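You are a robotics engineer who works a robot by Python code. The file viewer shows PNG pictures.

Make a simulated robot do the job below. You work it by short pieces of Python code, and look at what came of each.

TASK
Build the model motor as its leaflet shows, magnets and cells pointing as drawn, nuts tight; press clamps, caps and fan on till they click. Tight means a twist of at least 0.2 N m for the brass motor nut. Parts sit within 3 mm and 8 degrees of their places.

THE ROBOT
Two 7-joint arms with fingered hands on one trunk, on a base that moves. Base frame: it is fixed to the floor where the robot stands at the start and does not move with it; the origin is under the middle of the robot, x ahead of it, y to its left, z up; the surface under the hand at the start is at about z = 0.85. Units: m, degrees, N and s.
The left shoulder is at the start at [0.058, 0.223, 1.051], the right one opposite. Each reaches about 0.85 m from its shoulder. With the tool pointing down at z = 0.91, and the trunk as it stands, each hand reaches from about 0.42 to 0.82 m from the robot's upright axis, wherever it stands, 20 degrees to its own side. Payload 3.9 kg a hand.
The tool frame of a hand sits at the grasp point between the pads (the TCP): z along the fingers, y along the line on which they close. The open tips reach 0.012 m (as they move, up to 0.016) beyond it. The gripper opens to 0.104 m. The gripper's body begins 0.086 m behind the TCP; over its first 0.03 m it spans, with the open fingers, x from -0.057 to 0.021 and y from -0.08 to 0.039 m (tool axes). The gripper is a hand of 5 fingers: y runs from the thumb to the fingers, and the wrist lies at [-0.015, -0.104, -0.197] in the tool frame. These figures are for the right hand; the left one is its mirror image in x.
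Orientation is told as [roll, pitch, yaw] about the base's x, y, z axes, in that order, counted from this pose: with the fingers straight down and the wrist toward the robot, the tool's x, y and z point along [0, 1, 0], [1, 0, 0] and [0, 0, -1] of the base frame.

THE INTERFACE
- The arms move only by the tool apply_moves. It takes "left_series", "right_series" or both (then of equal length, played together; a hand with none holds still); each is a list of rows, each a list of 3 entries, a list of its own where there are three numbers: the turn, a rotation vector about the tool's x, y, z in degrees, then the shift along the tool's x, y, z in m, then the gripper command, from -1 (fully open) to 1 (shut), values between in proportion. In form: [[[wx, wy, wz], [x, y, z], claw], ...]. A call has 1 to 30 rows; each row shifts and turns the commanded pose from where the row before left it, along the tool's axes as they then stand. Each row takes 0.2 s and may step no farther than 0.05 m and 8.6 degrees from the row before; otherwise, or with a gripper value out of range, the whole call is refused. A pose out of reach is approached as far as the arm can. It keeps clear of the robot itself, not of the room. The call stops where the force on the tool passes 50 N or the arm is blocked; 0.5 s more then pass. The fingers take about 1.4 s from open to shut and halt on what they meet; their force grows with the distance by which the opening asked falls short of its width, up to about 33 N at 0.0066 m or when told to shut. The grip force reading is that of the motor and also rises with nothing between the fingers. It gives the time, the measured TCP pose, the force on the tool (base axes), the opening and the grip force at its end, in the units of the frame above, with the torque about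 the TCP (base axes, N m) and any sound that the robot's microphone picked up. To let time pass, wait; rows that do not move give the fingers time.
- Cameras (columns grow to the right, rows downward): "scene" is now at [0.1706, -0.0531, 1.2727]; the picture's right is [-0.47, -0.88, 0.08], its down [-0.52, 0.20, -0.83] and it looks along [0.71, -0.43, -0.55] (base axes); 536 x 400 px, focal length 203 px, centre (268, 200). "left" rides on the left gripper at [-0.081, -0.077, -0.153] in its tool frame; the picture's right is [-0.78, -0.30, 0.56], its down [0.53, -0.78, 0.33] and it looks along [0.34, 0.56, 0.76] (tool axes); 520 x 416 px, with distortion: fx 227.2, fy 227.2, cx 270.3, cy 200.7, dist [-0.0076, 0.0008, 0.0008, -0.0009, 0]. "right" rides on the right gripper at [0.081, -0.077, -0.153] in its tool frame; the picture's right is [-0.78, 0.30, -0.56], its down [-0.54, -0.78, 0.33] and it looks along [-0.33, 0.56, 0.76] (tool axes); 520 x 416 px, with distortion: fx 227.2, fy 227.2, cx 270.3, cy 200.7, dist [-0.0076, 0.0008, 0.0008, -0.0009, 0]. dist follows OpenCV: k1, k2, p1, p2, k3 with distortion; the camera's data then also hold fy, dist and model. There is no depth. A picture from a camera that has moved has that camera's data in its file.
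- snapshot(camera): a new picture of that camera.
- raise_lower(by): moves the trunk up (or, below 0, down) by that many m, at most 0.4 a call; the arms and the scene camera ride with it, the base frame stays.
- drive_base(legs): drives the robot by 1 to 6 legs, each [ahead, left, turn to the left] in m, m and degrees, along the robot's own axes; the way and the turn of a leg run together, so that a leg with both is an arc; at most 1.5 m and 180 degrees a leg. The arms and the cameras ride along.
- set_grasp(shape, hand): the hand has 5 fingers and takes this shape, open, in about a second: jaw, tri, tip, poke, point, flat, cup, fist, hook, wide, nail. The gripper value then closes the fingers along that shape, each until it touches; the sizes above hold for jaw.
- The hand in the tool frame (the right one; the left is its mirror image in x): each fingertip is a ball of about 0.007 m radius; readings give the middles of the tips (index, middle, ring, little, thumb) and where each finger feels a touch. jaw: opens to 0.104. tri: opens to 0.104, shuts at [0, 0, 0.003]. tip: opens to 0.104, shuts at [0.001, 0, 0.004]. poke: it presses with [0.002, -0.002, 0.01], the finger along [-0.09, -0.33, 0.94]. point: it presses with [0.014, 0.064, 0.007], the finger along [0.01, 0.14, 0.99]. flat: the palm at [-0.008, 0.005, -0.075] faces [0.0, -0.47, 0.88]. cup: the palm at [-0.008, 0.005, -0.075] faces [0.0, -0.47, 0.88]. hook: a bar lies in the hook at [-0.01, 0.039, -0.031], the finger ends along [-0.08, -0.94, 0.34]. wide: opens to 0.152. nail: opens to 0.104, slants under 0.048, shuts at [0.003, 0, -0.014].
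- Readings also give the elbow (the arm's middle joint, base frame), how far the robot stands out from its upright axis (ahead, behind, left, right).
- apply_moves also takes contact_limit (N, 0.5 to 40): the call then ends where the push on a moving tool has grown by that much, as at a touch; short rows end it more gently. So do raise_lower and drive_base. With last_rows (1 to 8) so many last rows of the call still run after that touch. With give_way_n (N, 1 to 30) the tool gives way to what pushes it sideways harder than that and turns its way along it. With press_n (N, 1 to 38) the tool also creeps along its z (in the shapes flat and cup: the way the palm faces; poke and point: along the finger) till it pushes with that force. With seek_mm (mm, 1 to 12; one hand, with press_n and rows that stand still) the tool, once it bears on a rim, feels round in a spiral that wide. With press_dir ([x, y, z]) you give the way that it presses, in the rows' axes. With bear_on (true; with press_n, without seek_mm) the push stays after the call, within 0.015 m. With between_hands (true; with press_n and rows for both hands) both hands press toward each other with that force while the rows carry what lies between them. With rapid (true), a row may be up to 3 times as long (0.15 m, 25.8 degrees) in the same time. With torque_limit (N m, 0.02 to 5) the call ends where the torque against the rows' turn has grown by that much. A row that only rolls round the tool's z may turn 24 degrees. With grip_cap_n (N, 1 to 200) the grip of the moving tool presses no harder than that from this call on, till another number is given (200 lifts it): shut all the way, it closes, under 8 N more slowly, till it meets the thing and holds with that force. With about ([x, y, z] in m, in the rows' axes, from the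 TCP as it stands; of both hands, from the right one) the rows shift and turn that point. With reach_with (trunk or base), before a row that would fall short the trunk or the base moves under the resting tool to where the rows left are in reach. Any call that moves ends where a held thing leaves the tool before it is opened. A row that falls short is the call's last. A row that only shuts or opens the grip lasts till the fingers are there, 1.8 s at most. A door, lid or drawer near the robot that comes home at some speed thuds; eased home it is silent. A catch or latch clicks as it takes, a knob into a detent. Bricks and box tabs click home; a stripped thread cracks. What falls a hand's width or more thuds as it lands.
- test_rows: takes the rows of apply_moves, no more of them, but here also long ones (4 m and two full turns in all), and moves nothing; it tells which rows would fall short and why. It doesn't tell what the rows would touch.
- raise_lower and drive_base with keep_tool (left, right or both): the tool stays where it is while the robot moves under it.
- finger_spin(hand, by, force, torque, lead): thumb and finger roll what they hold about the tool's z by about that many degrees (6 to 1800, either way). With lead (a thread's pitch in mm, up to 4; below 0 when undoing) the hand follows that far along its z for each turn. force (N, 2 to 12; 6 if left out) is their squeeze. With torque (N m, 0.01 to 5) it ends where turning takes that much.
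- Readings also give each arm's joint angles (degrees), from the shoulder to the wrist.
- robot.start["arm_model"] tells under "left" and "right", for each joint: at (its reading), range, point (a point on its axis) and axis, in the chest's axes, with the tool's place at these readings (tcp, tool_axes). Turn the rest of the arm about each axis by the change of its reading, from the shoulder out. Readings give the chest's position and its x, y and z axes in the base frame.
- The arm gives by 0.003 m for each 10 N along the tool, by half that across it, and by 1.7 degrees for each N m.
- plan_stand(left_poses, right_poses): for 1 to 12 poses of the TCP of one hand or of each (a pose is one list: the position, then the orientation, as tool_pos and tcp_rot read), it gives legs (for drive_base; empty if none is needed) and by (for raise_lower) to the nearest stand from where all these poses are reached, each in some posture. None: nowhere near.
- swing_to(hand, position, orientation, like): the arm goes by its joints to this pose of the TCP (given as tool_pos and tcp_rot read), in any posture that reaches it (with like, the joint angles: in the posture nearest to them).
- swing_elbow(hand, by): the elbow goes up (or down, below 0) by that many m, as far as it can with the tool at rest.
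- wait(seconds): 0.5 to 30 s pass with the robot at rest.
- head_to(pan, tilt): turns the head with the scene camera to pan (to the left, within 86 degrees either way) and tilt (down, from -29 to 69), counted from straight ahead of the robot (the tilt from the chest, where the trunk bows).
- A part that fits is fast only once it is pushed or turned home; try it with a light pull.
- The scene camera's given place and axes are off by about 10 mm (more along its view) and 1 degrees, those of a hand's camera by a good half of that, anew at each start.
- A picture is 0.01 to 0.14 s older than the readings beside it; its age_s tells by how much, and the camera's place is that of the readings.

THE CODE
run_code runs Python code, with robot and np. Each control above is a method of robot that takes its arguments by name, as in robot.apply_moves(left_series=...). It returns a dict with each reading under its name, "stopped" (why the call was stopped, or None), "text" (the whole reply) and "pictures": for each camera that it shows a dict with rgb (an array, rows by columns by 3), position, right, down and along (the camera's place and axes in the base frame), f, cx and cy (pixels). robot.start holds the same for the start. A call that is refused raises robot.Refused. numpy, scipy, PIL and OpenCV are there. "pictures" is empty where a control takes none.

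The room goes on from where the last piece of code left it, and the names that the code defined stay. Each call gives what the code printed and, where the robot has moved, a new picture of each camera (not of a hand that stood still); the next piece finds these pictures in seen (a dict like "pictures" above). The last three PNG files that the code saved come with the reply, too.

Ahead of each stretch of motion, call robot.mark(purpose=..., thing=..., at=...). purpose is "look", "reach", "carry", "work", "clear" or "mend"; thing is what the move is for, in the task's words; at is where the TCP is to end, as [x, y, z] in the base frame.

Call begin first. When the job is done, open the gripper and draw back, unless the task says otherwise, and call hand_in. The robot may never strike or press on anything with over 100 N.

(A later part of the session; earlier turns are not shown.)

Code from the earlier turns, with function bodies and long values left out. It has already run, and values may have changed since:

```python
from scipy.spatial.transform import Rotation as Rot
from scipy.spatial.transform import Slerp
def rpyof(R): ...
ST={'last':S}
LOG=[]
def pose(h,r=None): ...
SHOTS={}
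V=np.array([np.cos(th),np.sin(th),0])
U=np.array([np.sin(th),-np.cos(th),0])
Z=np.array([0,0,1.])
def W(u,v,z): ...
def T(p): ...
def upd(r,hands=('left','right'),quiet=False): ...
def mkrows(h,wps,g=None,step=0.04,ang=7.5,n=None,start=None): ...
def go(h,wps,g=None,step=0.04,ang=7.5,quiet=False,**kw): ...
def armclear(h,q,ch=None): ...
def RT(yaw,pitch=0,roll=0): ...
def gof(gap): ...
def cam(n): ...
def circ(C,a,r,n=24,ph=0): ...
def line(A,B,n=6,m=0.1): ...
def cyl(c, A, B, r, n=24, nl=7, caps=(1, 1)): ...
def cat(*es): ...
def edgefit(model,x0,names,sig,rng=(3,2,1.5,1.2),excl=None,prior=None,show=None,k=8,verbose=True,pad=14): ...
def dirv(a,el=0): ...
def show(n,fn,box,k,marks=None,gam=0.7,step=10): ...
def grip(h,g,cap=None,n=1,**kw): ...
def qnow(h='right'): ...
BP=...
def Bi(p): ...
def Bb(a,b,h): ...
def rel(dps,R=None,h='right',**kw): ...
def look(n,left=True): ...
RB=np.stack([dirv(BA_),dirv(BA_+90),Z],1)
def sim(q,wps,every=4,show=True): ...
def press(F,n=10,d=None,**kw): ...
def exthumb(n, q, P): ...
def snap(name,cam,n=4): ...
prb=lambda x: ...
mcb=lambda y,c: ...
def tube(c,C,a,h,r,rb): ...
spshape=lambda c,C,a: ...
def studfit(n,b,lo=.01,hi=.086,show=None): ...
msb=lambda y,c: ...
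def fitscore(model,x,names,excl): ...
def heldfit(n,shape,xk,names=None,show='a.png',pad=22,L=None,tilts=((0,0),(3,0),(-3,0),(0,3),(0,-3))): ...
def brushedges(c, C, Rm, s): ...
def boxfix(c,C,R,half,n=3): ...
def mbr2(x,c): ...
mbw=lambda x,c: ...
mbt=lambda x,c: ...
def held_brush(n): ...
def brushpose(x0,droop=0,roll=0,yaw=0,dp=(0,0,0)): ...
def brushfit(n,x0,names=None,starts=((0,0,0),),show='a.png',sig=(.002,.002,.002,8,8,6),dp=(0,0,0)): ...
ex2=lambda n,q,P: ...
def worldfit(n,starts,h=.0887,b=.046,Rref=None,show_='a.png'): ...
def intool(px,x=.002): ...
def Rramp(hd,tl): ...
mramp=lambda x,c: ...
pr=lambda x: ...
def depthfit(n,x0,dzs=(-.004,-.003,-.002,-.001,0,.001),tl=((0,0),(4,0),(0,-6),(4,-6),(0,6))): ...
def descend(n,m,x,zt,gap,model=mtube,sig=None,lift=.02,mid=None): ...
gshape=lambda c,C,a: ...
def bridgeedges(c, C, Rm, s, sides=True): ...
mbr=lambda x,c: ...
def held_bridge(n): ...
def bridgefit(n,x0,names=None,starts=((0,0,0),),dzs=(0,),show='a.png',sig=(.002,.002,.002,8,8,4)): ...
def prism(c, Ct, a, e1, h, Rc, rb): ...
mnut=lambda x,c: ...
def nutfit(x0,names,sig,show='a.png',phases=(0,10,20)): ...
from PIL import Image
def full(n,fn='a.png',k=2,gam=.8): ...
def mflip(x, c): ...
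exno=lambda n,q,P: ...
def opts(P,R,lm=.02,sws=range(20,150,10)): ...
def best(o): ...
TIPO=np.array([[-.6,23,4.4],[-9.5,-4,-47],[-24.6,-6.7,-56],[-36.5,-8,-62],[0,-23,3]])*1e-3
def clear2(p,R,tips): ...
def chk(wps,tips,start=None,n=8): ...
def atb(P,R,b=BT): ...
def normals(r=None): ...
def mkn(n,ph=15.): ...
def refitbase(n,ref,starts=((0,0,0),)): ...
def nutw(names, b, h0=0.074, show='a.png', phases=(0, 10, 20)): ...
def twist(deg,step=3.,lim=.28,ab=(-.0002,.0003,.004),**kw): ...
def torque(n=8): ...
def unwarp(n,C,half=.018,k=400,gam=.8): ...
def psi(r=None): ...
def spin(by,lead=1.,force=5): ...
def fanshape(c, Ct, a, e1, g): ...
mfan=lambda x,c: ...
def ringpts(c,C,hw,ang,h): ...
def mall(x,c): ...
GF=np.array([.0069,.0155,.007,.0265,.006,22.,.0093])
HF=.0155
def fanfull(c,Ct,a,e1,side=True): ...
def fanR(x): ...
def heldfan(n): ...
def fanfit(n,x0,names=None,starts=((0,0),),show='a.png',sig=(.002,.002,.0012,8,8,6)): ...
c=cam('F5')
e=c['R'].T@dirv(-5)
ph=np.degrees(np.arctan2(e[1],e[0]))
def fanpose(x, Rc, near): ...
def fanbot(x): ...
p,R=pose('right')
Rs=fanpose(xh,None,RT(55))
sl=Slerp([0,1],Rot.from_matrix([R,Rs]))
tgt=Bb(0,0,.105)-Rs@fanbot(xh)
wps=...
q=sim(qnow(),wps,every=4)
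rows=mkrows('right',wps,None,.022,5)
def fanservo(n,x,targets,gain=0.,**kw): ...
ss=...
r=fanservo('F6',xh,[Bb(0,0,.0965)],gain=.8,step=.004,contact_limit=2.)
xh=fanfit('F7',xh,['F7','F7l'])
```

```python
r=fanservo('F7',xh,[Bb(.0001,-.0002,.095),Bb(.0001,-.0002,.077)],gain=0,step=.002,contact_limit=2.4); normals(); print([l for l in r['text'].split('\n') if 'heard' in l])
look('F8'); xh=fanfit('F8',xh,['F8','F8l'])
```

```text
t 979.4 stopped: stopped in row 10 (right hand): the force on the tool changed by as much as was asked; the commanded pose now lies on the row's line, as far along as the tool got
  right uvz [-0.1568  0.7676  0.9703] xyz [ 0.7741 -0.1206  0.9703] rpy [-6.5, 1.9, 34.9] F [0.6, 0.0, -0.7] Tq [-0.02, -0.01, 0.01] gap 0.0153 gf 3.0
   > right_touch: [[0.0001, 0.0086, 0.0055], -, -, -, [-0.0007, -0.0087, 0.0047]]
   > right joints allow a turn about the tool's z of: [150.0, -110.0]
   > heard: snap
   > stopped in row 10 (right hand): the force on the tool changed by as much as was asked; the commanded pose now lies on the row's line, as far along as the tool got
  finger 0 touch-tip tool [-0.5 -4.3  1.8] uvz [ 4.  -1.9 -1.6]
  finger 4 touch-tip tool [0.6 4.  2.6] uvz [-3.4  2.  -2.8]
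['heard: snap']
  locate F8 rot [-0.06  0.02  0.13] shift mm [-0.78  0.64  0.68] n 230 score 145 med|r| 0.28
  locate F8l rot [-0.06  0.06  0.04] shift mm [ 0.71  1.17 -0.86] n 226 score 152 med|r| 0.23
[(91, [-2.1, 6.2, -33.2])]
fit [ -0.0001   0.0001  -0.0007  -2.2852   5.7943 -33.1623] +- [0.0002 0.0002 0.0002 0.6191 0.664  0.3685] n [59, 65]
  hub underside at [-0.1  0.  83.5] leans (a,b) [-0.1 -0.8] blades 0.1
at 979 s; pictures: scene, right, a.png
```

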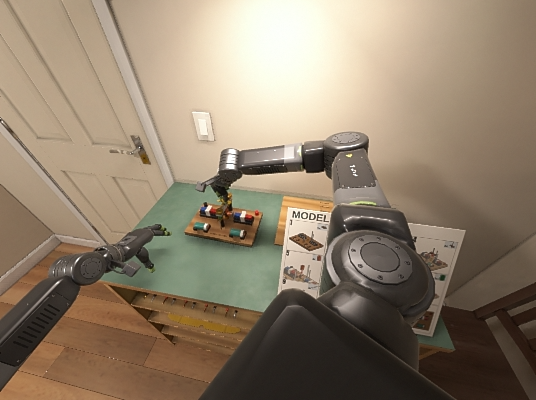

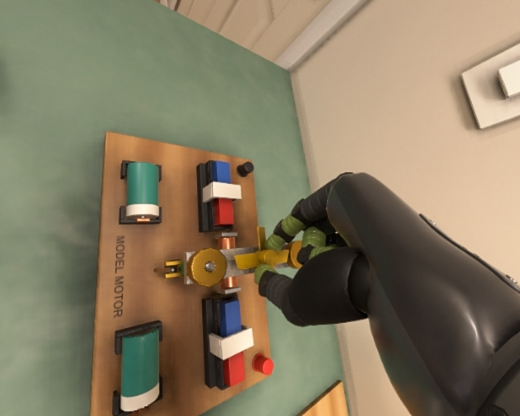

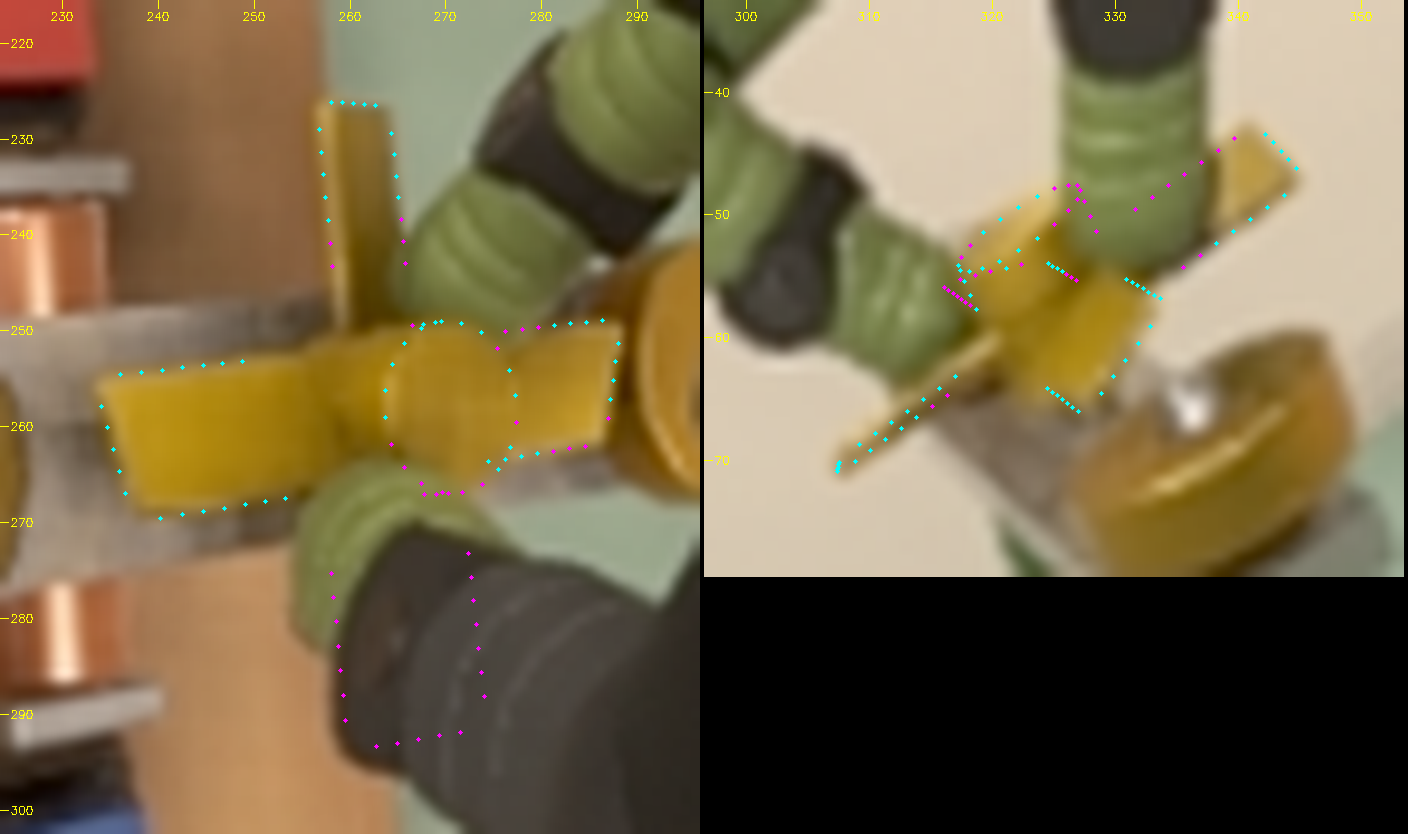

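```python
idx=[i for i,r in enumerate(LOG) if 'heard' in r.get('text','')]
last=-9
for i in idx:
    for j in range(max(i-1,last+1),min(i+4,len(LOG))):
        r=LOG[j]
        if 'right_tool_pos' not in r: continue
        print(j,r.get('clock'),(1e3*Bi(np.array(r['right_tool_pos']))).round(1),'F',r.get('right_mean force',r['right_ft_force']),'gap',r['right_finger_gap'],'gf',r['right_gripper_force'],[l for l in r['text'].split('\n') if 'heard' in l],(r['stopped'] or '')[:22]); last=j
    print()
```

```text
45 109.2 [69.1  6.3 49.7] F [-0.9, 0.1, 0.2] gap 0.0292 gf 14.8 [] 
46 111.3 [69.7  7.2 33.5] F [0.5, -0.6, 2.1] gap 0.0296 gf 15.3 ['heard: snap'] stopped in row 7 (righ
47 112.5 [69.   6.4 31.5] F [-1.1, -2.0, 8.8] gap 0.03 gf 14.9 [] 
48 113.9 [68.6  6.4 32.5] F [1.33, -0.86, 2.34] gap 0.029 gf 15.1 [] 
49 115.8 [69.5  6.7 36.2] F [0.12, 0.09, -1.4] gap 0.0281 gf 15.1 ['heard: pop'] 

50 117.1 [68.6  6.7 34. ] F [-2.5, -0.2, 0.6] gap 0.0264 gf 25.0 [] 
51 119.3 [67.2  7.3 30.6] F [-2.26, -1.94, 15.89] gap 0.0264 gf 24.8 ['heard: snap'] 
52 120.7 [69.6  6.3 32.2] F [-0.81, -0.38, 5.75] gap 0.0258 gf 25.3 [] 

53 122.5 [67.6  8.1 33.7] F [0.18, 1.37, -4.49] gap 0.0249 gf 25.4 [] 
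54 124.9 [68.7  5.5 33.5] F [0.41, -0.06, -0.86] gap 0.0461 gf 0.1 [] 

62 142.6 [-77.   -0.1  41.5] F [-0.2, -0.1, -0.2] gap 0.0243 gf 21.7 [] 
63 144.7 [-76.8   1.3  32.4] F [-1.4, 0.5, 2.5] gap 0.0247 gf 22.2 ['heard: snap'] stopped in row 7 (righ
64 146.4 [-76.7   1.9  30.6] F [-2.52, -0.87, 14.57] gap 0.0252 gf 22.1 [] 
65 147.6 [-76.5   2.8  32.1] F [-1.44, -0.01, 6.32] gap 0.0253 gf 22.3 [] 
66 149.6 [-76.7   3.   32.5] F [-0.57, 1.24, -4.44] gap 0.0245 gf 21.7 [] 

78 175.7 [-121.7   39.8   10.5] F [-9.98, -1.71, 8.89] gap 0.0045 gf 18.0 [] 
79 177.5 [-124.8   41.    13. ] F [-3.64, -0.28, 5.38] gap 0.0355 gf 0.1 ['heard: pop'] 
80 178.8 [-121.    47.7   13.3] F [-1.6, 1.3, 7.5] gap 0.0319 gf 0.1 [] 
81 180.3 [-120.4   46.6   19.3] F [-1.3, -0.2, -0.8] gap 0.032 gf 0.1 [] 
82 180.9 [-121.6   47.3   17.8] F [0.4, 0.2, 0.3] gap 0.0256 gf 5.8 [] 

84 185.1 [-122.7   45.7   13.8] F [-1.2, -1.0, 3.3] gap 0.0112 gf 7.2 [] stopped in row 12 (rig
85 186.7 [-122.2   47.6   13.2] F [-0.22, -0.17, 2.0] gap 0.0276 gf 0.0 ['heard: snap'] 
86 188.1 [-121.8   46.1   61. ] F [0.2, 0.3, -0.1] gap 0.0249 gf 0.1 [] 
87 189.7 [-121.9   45.8   60.9] F [-0.6, -0.1, -0.1] gap 0.0001 gf 0.1 [] 
88 190.9 [-118.2   47.5   35.7] F [-0.9, -0.9, 0.8] gap 0.0001 gf 0.1 [] 

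97 203.4 [-121.6   48.1   15.4] F [0.52, 0.6, 0.25] gap 0.0084 gf 6.9 [] 
98 205.1 [-122.1   48.1   22.5] F [0.16, 0.42, -0.66] gap 0.0084 gf 7.2 ['heard: pop'] 
99 206.9 [-121.5   47.1   28.5] F [0.2, -0.1, -0.1] gap 0.0093 gf 9.0 [] 
100 209.0 [-121.5   46.9   15.7] F [1.5, -1.5, -0.3] gap 0.0093 gf 9.1 [] 
101 211.0 [-122.3   47.    13.3] F [-0.1, -1.6, 2.2] gap 0.0095 gf 9.1 [] stopped in row 8 (righ

112 226.6 [-118.    47.4   30.5] F [-0.3, -0.7, 2.5] gap 0.0 gf 6.1 [] stopped in row 7 (righ
113 228.2 [-119.5   49.    28.1] F [0.59, 0.64, 7.5] gap 0.0 gf 6.1 ['heard: snap'] 
114 230.1 [-121.2   49.9   26.7] F [2.61, -0.14, 17.64] gap 0.0 gf 6.4 [] 
115 236.3 [-118.    48.9   36.3] F [0.0, 0.1, 0.7] gap 0.0 gf 5.7 [] 
116 239.6 [-122.3   46.8   37.7] F [0.3, -0.2, -0.3] gap 0.0237 gf 0.1 [] 

128 254.9 [-76.5   3.5  34.2] F [-0.18, 0.06, 0.39] gap 0.0252 gf 22.2 [] 
129 256.5 [-76.8   4.2  30.6] F [-1.55, -0.46, 13.69] gap 0.026 gf 22.4 ['heard: snap'] 
130 257.7 [-76.1   2.5  33.1] F [-1.24, 0.36, 6.63] gap 0.0255 gf 22.5 [] 
131 259.3 [-75.7   2.6  33.5] F [0.91, 2.74, -3.86] gap 0.025 gf 22.1 [] 
132 260.1 [-75.8   2.5  33.2] F [0.49, 2.83, -0.27] gap 0.0251 gf 21.8 [] 

149 292.5 [112.4  55.4  37.3] F [-0.16, 0.22, 0.22] gap 0.0 gf 6.5 [] 
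150 295.2 [114.8  55.1  31.6] F [-0.3, 0.2, -0.2] gap 0.0 gf 5.8 ['heard: snap'] stopped in row 6 (righ
151 297.6 [111.9  58.1  28.3] F [2.05, -0.57, 16.1] gap 0.0 gf 6.3 [] 
152 301.6 [114.1  55.1  37.9] F [0.4, 0.0, -0.7] gap 0.0 gf 5.7 [] 
153 305.3 [107.5  55.5  37. ] F [0.6, 0.8, 0.3] gap 0.0238 gf 0.0 [] 

419 976.8 [  0.1  -1.4 112.1] F [0.1, -0.2, -0.1] gap 0.0148 gf 3.6 [] 
420 979.4 [ 0.8 -0.9 97.6] F [0.6, 0.0, -0.7] gap 0.0153 gf 3.0 ['heard: snap'] stopped in row 10 (rig
at 979 s; pictures: none, as the robot has not moved
```

```python
for j in (112,113,114,149,150,151):
    r=LOG[j]; print(j,r['right_tcp_rot'],r.get('right_touch'),r['right_fingertips'][0],r['right_fingertips'][4])
for j in range(115,123):
    r=LOG[j]; print(j,r['clock'],(1e3*Bi(np.array(r['right_tool_pos']))).round(1),r['right_tcp_rot'],r.get('right_mean force',r['right_ft_force']),r['right_finger_gap'],r['right_gripper_force'])
```

```text
112 [-4.9, 6.7, 51.6] None [0.0022, 0.0026, 0.0035] [-0.0004, -0.0075, 0.0036]
113 [-5.0, 6.3, 51.4] [[0.0043, 0.0023, 0.0094], None, None, None, None] [0.0018, 0.0004, 0.0039] [-0.0007, -0.0104, 0.0043]
114 [-5.1, 5.7, 51.3] [[0.0035, 0.0021, 0.0089], None, None, None, None] [0.0014, -0.001, 0.0023] [-0.0011, -0.0116, 0.0038]
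149 [-5.1, 6.7, 39.8] None [0.0024, 0.0032, 0.004] [0.0, -0.0071, 0.0033]
150 [-5.1, 6.7, 39.8] None [0.0019, 0.0037, 0.004] [-0.0011, -0.0071, 0.0037]
151 [-5.0, 5.8, 39.5] [[0.0043, 0.0025, 0.0089], None, None, None, None] [0.0025, -0.0005, 0.0027] [-0.0025, -0.0116, 0.0047]
115 236.3 [-118.    48.9   36.3] [-5.0, 7.0, 51.2] [0.0, 0.1, 0.7] 0.0 5.7
116 239.6 [-122.3   46.8   37.7] [-7.1, -3.1, 51.7] [0.3, -0.2, -0.3] 0.0237 0.1
117 239.9 [-122.2   47.    37.2] [-7.1, -3.1, 51.7] [0.19, 0.06, -0.12] 0.0245 0.0
118 241.2 [-121.    45.9   17. ] [-7.0, -3.0, 51.7] [-0.5, -0.1, 0.8] 0.0245 0.0
119 241.8 [-121.5   47.2   14.9] [-7.0, -3.0, 51.7] [-0.5, -0.6, -0.6] 0.0135 0.2
120 242.6 [-121.3   47.6   14.5] [-7.0, -3.0, 51.7] [-0.07, -0.22, -0.13] 0.0134 6.0
121 244.2 [-121.7   48.1   17.4] [-7.1, -3.0, 51.7] [0.2, -0.44, -2.25] 0.0109 5.7
122 245.1 [-121.5   47.9   15.1] [-7.0, -3.1, 51.7] [0.17, -0.92, -0.01] 0.0109 5.6
at 979 s; pictures: none, as the robot has not moved
```

```python
p,R=pose('right'); c=cam('F8'); top=c['p']+c['R']@xh[:3]; print((1e3*Bi(top)).round(1)); htop=Bi(top)[2]
CP=np.array([.0038,.0028,.0095]); Rp=RT(55,7,-5)
pc=p+Bb(0,0,htop)-(c['p']+(Rp@R.T)@c['R']@CP)
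robot.mark(purpose='work',thing='fan',at=[float(v) for v in pc])
r=grip('right',gof(.022))
go('right',[(p+Z*.008,R),(p+Z*.017,R),(pc+Z*.009,Rp)],step=.007)
r=grip('right',1,cap=6,n=3)
look('F9'); 
mfw=lambda x,c: fanfull(c,Bb(x[0],x[1],x[2]),Z,dirv(BP['ang']+x[3]))
def fanw(names,x0=None,show='a.png'):
    x=edgefit(mfw,[0,0,htop,0] if x0 is None else x0,names,[.001,.001,.002,6],excl=exthumb,show=show,pad=10,verbose=False); print('  fan top a,b,h',(1e3*x[:3]).round(2),'blades %.1f'%x[3]); return x
fw=fanw(['F9','F9l']); c=cam('F9'); print('press point at',(1e3*Bi(c['p']+c['R']@CP)).round(1))
```

```text
[-0.1 -0.2 99. ]
t 980.7 stopped: None
  right uvz [-0.1567  0.7675  0.9704] xyz [ 0.774  -0.1207  0.9704] rpy [-6.5, 1.9, 34.9] F [0.6, -0.1, -0.5] Tq [0.04, 0.01, 0.01] gap 0.0232 gf 0.1
   > left_mean force: [0.02, 0.13, 0.05]
   > right_mean force: [0.05, -0.03, -0.16]
   > right joints allow a turn about the tool's z of: [150.0, -110.0]
  tips [[-0.0003, 0.0182, 0.0038], [-0.0083, -0.0024, -0.0493], [-0.0246, -0.0061, -0.0562], [-0.0362, -0.0074, -0.0624], [-0.0001, -0.0184, 0.0022]]
t 982.1 stopped: None
  right uvz [-0.1529  0.7698  0.9903] xyz [ 0.7748 -0.125   0.9903] rpy [-4.9, 7.0, 34.6] F [0.1, 0.4, -0.4] Tq [0.0, 0.02, 0.02] gap 0.0242 gf 0.1
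   > right joints allow a turn about the tool's z of: [140.0, -100.0]
t 984.3 stopped: None
  right uvz [-0.1527  0.7698  0.9902] xyz [ 0.7747 -0.1252  0.9902] rpy [-5.0, 6.9, 34.5] F [0.6, 0.3, -0.1] Tq [-0.02, 0.0, 0.01] gap 0.0 gf 6.1
   > left_mean force: [-0.13, 0.04, -0.01]
   > right_mean force: [0.1, 0.06, -0.1]
   > right joints allow a turn about the tool's z of: [140.0, -100.0]
  tips [[0.0028, 0.0039, 0.0039], [-0.0087, -0.0042, -0.0519], [-0.0246, -0.0062, -0.0597], [-0.036, -0.007, -0.0659], [-0.0005, -0.0056, 0.0034]]
  locate F9 rot [-0.02  0.02  0.09] shift mm [-1.56  0.05  0.02] n 230 score 161 med|r| 0.21
  locate F9l rot [-0.04  0.06  0.04] shift mm [ 0.88  1.06 -0.67] n 224 score 153 med|r| 0.24
  fan top a,b,h [ 0.29 -0.01 98.93] blades 0.8
press point at [  0.3  -0.2 107.4]
at 984 s; pictures: scene, right, a.png
```

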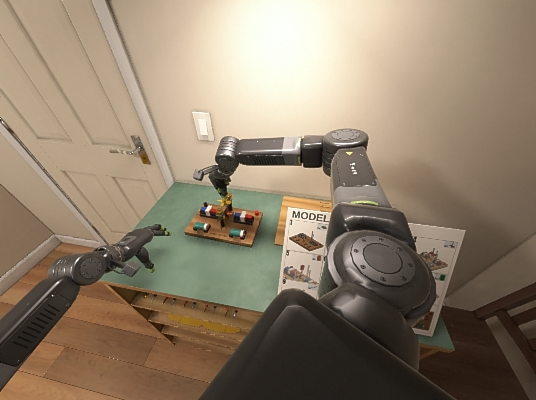

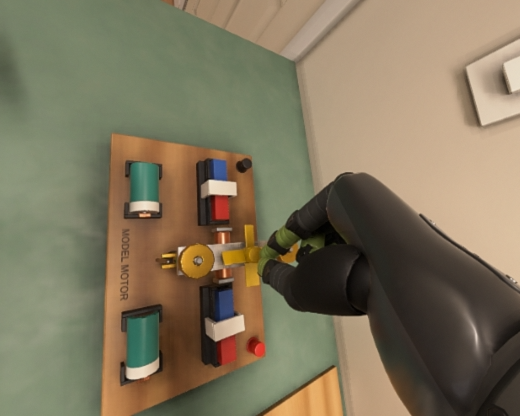

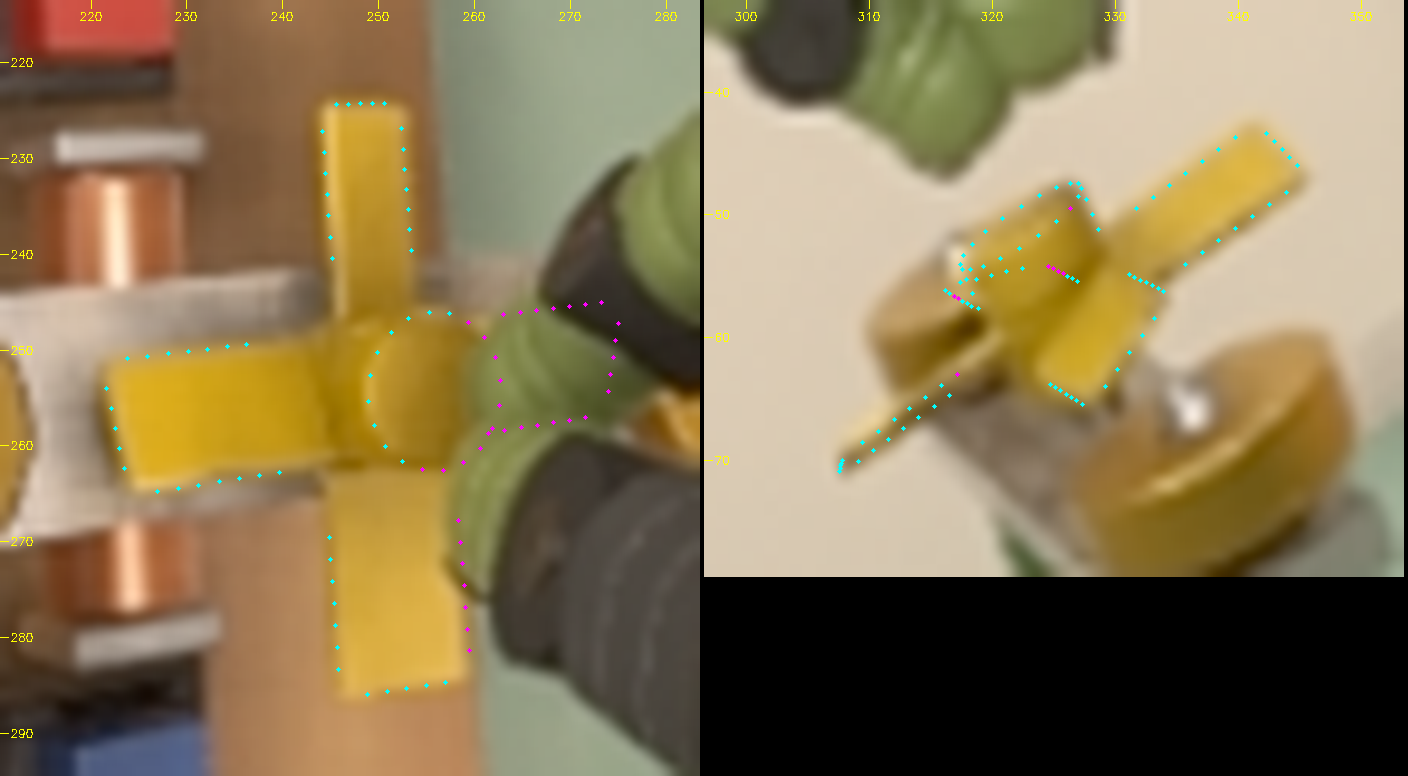

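```python
r=rel(-Z*.011,step=.003,contact_limit=2.5); normals()
r=press(20,9); normals(); print(r['right_fingertips'])
look('F10'); fw=fanw(['F10','F10l'],fw)
```

```text
t 985.9 stopped: stopped in row 6 (right hand): the force on the tool changed by as much as was asked; the commanded pose now lies on the row's line, as far along as the tool got
  right uvz [-0.1562  0.7706  0.9855] xyz [ 0.7767 -0.1222  0.9855] rpy [-5.0, 6.9, 34.5] F [0.5, 0.4, 0.9] Tq [-0.02, 0.0, 0.05] gap 0.0 gf 5.8
   > right joints allow a turn about the tool's z of: [140.0, -100.0]
   > stopped in row 6 (right hand): the force on the tool changed by as much as was asked; the commanded pose now lies on the row's line, as far along as the tool got
t 987.9 stopped: None
  right uvz [-0.1576  0.7705  0.9831] xyz [ 0.7771 -0.1209  0.9831] rpy [-4.5, 5.8, 34.5] F [1.2, 2.0, 19.5] Tq [0.09, -0.06, -0.03] gap 0.0 gf 5.9
   > left_mean force: [-0.08, -0.04, -0.19]
   > right_mean force: [1.89, 0.55, 15.52]
   > right_touch: [[0.0036, 0.0025, 0.0101], -, -, -, -]
   > right joints allow a turn about the tool's z of: [140.0, -100.0]
  finger 0 touch-tip tool [1.6 2.2 6.7] uvz [-1.8 -0.  -7. ]
[[0.002, 0.0003, 0.0034], [-0.0099, -0.0045, -0.0478], [-0.0253, -0.0067, -0.0562], [-0.0362, -0.0083, -0.0619], [-0.0012, -0.0099, 0.0044]]
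  locate F10 rot [-0.04 -0.01  0.13] shift mm [-1.37  0.98 -0.31] n 233 score 159 med|r| 0.24
  locate F10l rot [-0.05  0.08  0.01] shift mm [ 1.28 -0.32 -1.18] n 227 score 149 med|r| 0.25
  fan top a,b,h [-1.4  -0.31 98.83] blades 1.4
at 989 s; pictures: scene, right, a.png
```

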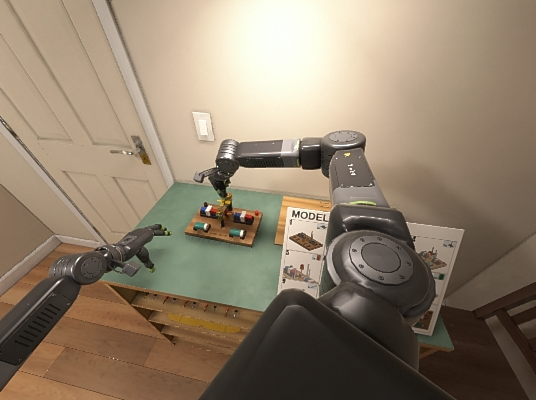

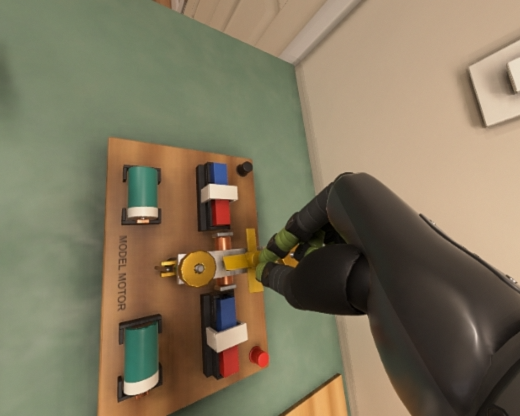

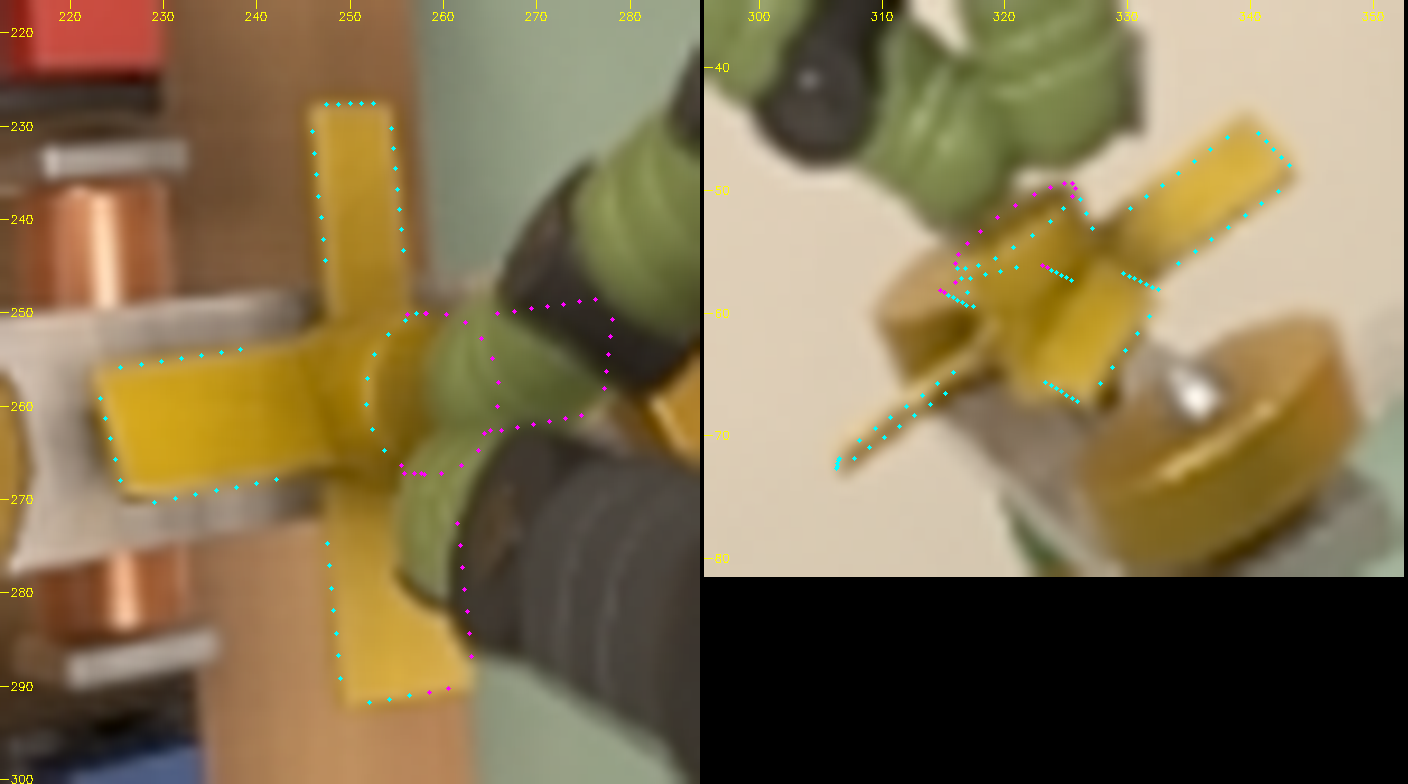

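```python
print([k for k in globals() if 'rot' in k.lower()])
for j in list(range(86,99)):
    r=LOG[j]; print(j,r['clock'],(1e3*Bi(np.array(r['right_tool_pos']))).round(1),r.get('right_mean force',r['right_ft_force']),r['right_finger_gap'],r['right_gripper_force'])
print()
for j in range(156,200):
    r=LOG[j]
    if 'right_tool_pos' in r:
        b=1e3*Bi(np.array(r['right_tool_pos']))
        if np.hypot(*b[:2])<40: print(j,r['clock'],b.round(1),r['right_ft_force'],r['right_finger_gap'],(r['stopped'] or '')[:20])
print([n for n in SHOTS if n.endswith('l')])
```

```text
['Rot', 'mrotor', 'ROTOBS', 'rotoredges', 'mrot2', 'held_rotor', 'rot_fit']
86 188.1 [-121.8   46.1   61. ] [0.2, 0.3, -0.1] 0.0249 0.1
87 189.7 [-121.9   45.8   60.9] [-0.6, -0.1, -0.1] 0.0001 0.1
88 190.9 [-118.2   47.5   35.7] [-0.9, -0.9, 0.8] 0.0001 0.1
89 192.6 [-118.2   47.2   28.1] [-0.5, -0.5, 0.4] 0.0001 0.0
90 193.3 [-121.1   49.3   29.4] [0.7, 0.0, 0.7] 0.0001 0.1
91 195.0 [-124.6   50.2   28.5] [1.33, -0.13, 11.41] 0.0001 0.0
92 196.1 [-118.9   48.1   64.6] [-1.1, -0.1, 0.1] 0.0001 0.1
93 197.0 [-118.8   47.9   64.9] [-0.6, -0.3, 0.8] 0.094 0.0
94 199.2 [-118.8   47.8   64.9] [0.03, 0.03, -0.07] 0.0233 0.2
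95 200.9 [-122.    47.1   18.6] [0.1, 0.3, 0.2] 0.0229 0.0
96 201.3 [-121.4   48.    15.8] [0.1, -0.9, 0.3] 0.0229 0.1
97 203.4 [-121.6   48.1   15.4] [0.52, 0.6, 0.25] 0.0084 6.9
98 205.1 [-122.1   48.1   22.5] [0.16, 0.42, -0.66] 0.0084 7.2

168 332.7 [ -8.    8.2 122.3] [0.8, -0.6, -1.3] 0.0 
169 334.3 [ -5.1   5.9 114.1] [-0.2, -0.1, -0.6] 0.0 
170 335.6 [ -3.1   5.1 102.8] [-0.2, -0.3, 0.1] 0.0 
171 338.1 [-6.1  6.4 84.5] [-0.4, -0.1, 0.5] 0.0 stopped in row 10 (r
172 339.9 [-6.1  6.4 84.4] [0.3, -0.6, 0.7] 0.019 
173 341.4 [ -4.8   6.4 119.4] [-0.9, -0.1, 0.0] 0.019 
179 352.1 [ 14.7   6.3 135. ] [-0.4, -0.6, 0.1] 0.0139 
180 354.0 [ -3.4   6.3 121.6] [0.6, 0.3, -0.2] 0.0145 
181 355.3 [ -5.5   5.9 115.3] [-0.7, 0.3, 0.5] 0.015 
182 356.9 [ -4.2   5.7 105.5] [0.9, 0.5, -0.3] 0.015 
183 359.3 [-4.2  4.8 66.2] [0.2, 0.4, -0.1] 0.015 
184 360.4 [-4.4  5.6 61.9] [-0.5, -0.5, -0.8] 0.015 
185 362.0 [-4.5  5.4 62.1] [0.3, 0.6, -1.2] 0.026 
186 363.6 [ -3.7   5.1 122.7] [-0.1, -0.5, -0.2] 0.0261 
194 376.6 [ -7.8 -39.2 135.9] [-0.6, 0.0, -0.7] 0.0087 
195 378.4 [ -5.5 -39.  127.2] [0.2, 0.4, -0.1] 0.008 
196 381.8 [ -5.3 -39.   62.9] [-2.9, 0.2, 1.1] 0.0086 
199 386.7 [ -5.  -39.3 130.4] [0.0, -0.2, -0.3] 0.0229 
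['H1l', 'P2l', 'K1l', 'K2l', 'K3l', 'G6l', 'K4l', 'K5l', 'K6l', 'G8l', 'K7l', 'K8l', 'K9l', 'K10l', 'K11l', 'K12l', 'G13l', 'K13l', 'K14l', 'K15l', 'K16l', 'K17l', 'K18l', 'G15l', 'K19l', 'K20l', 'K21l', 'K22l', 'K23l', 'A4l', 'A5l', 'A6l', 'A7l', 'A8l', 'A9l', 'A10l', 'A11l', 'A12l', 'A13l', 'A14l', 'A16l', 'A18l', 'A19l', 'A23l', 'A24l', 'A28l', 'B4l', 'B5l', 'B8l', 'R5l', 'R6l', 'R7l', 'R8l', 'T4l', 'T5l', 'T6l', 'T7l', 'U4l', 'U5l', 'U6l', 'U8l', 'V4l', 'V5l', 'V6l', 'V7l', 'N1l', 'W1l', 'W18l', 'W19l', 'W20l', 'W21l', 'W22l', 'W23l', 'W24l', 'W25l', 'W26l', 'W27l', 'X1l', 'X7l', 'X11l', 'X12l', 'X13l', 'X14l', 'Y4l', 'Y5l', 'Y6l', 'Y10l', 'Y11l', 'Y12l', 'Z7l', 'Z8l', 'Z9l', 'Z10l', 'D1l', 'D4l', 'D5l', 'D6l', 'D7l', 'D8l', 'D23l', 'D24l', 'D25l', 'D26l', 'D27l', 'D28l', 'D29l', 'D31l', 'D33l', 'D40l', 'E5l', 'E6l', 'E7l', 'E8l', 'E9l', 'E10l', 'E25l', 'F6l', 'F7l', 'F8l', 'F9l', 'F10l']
at 989 s; pictures: none, as the robot has not moved
```

```python
Image.fromarray(np.hstack([show(n,None,(290,20,380,135),6) for n in ('R5l','R6l','R7l')])).save('a.png')
Image.fromarray(np.hstack([show(n,None,(290,20,380,135),6) for n in ('R8l','T7l','F9l')])).save('b.png')
```

```text
at 989 s; pictures: a.png, b.png
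```

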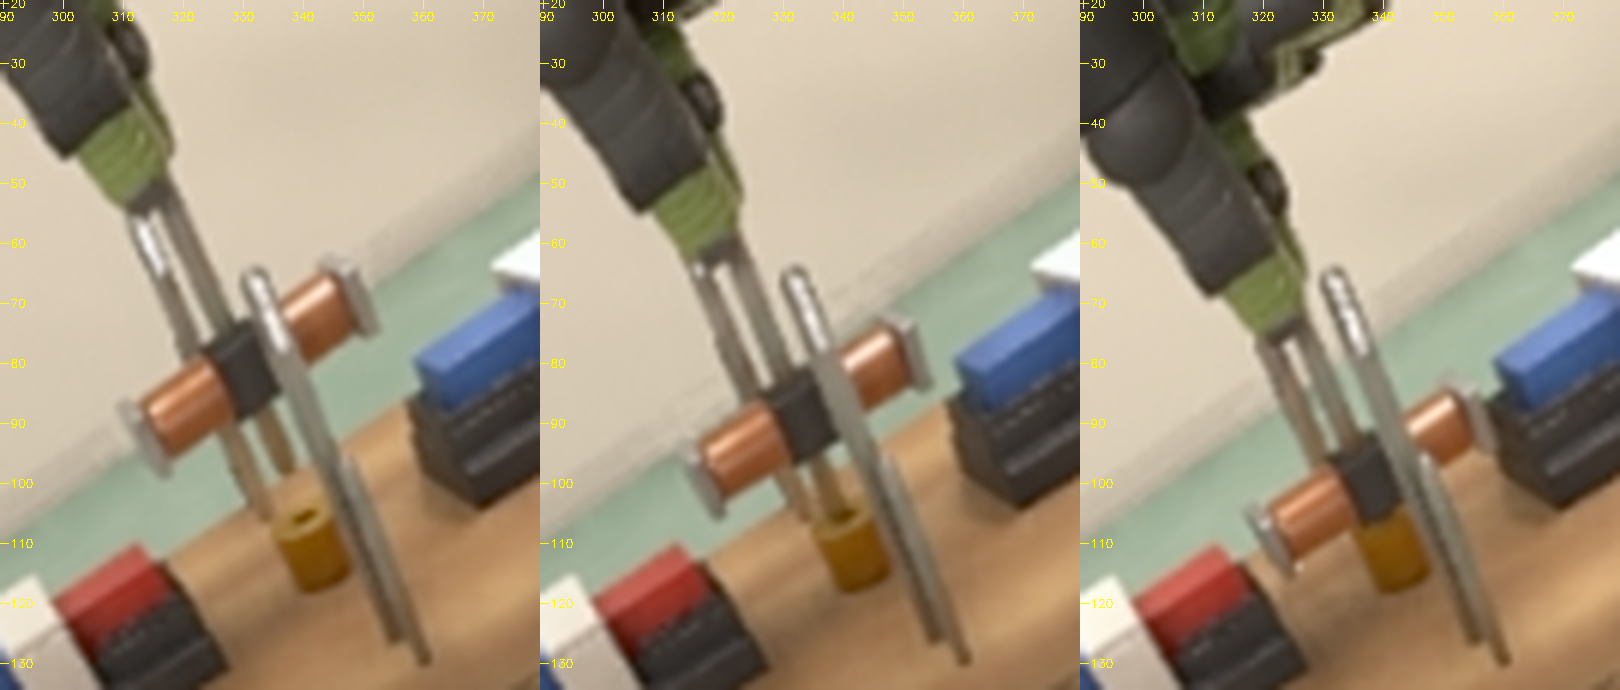

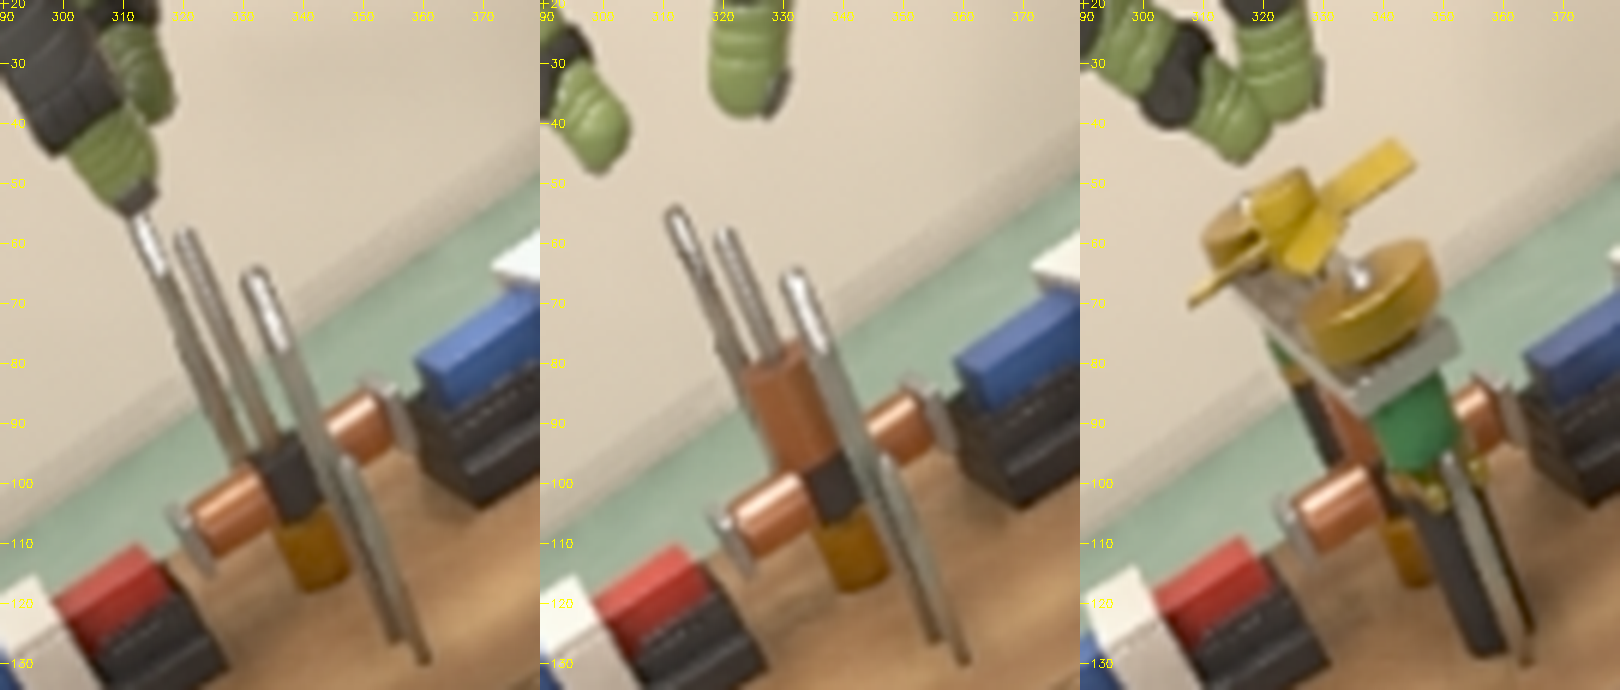

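```python
import inspect
print(ST['last']['text'])
snap('S1','right'); snap('S1l','left'); snap('S1s','scene')
full('S1','a.png'); full('S1l','b.png'); full('S1s','c.png')
```

```text
clock: 987.9
left_tool_pos: [0.6082, 0.0857, 0.9321]
left_tcp_rot: [-6.0, -18.1, -18.1]
left_ft_force: [0.7, -0.1, 0.6]
left_mean force: [-0.08, -0.04, -0.19]
left_wrist_torque: [0.02, -0.03, 0.0]
left_finger_gap: 0.1038
left_gripper_force: 0.1
left_shape: jaw
left_fingertips: [[-0.0064, 0.0587, 0.0026], [0.0117, 0.059, 0.0044], [0.0283, 0.0602, 0.0], [0.0433, 0.0567, -0.0187], [0.0006, -0.0583, 0.0018]]
left_joint angles: [63.1, 6.6, -78.4, 64.4, 78.5, -31.5, -12.7]
left_elbow: [0.1714, 0.222, 1.117]
right_tool_pos: [0.7771, -0.1209, 0.9831]
right_tcp_rot: [-4.5, 5.8, 34.5]
right_ft_force: [1.2, 2.0, 19.5]
right_mean force: [1.89, 0.55, 15.52]
right_wrist_torque: [0.09, -0.06, -0.03]
right_finger_gap: 0.0
right_gripper_force: 5.9
right_shape: tip
right_fingertips: [[0.002, 0.0003, 0.0034], [-0.0099, -0.0045, -0.0478], [-0.0253, -0.0067, -0.0562], [-0.0362, -0.0083, -0.0619], [-0.0012, -0.0099, 0.0044]]
right_touch: [[0.0036, 0.0025, 0.0101], -, -, -, -]
right_joint angles: [84.9, 66.1, -95.6, 90.2, 64.5, -56.5, 39.4]
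right_elbow: [0.5712, -0.4335, 1.2471]
right joints allow a turn about the tool's z of: [140.0, -100.0]
trunk travel left (down, up): [-0.376, 0.016]
robot x, y, heading: [0.1114, -0.1618, 42.2]
stands out: [0.607, 0.314, 0.314, 0.58]
chest position: [0.0841, -0.1811, 1.2622]
chest axes: [[0.7391, 0.6736, -0.0012], [-0.6736, 0.7391, 0.0006], [0.0013, 0.0003, 1.0]]
head pan, tilt: [-51.9, 42.0]
at 989 s; pictures: a.png, b.png, c.png
```

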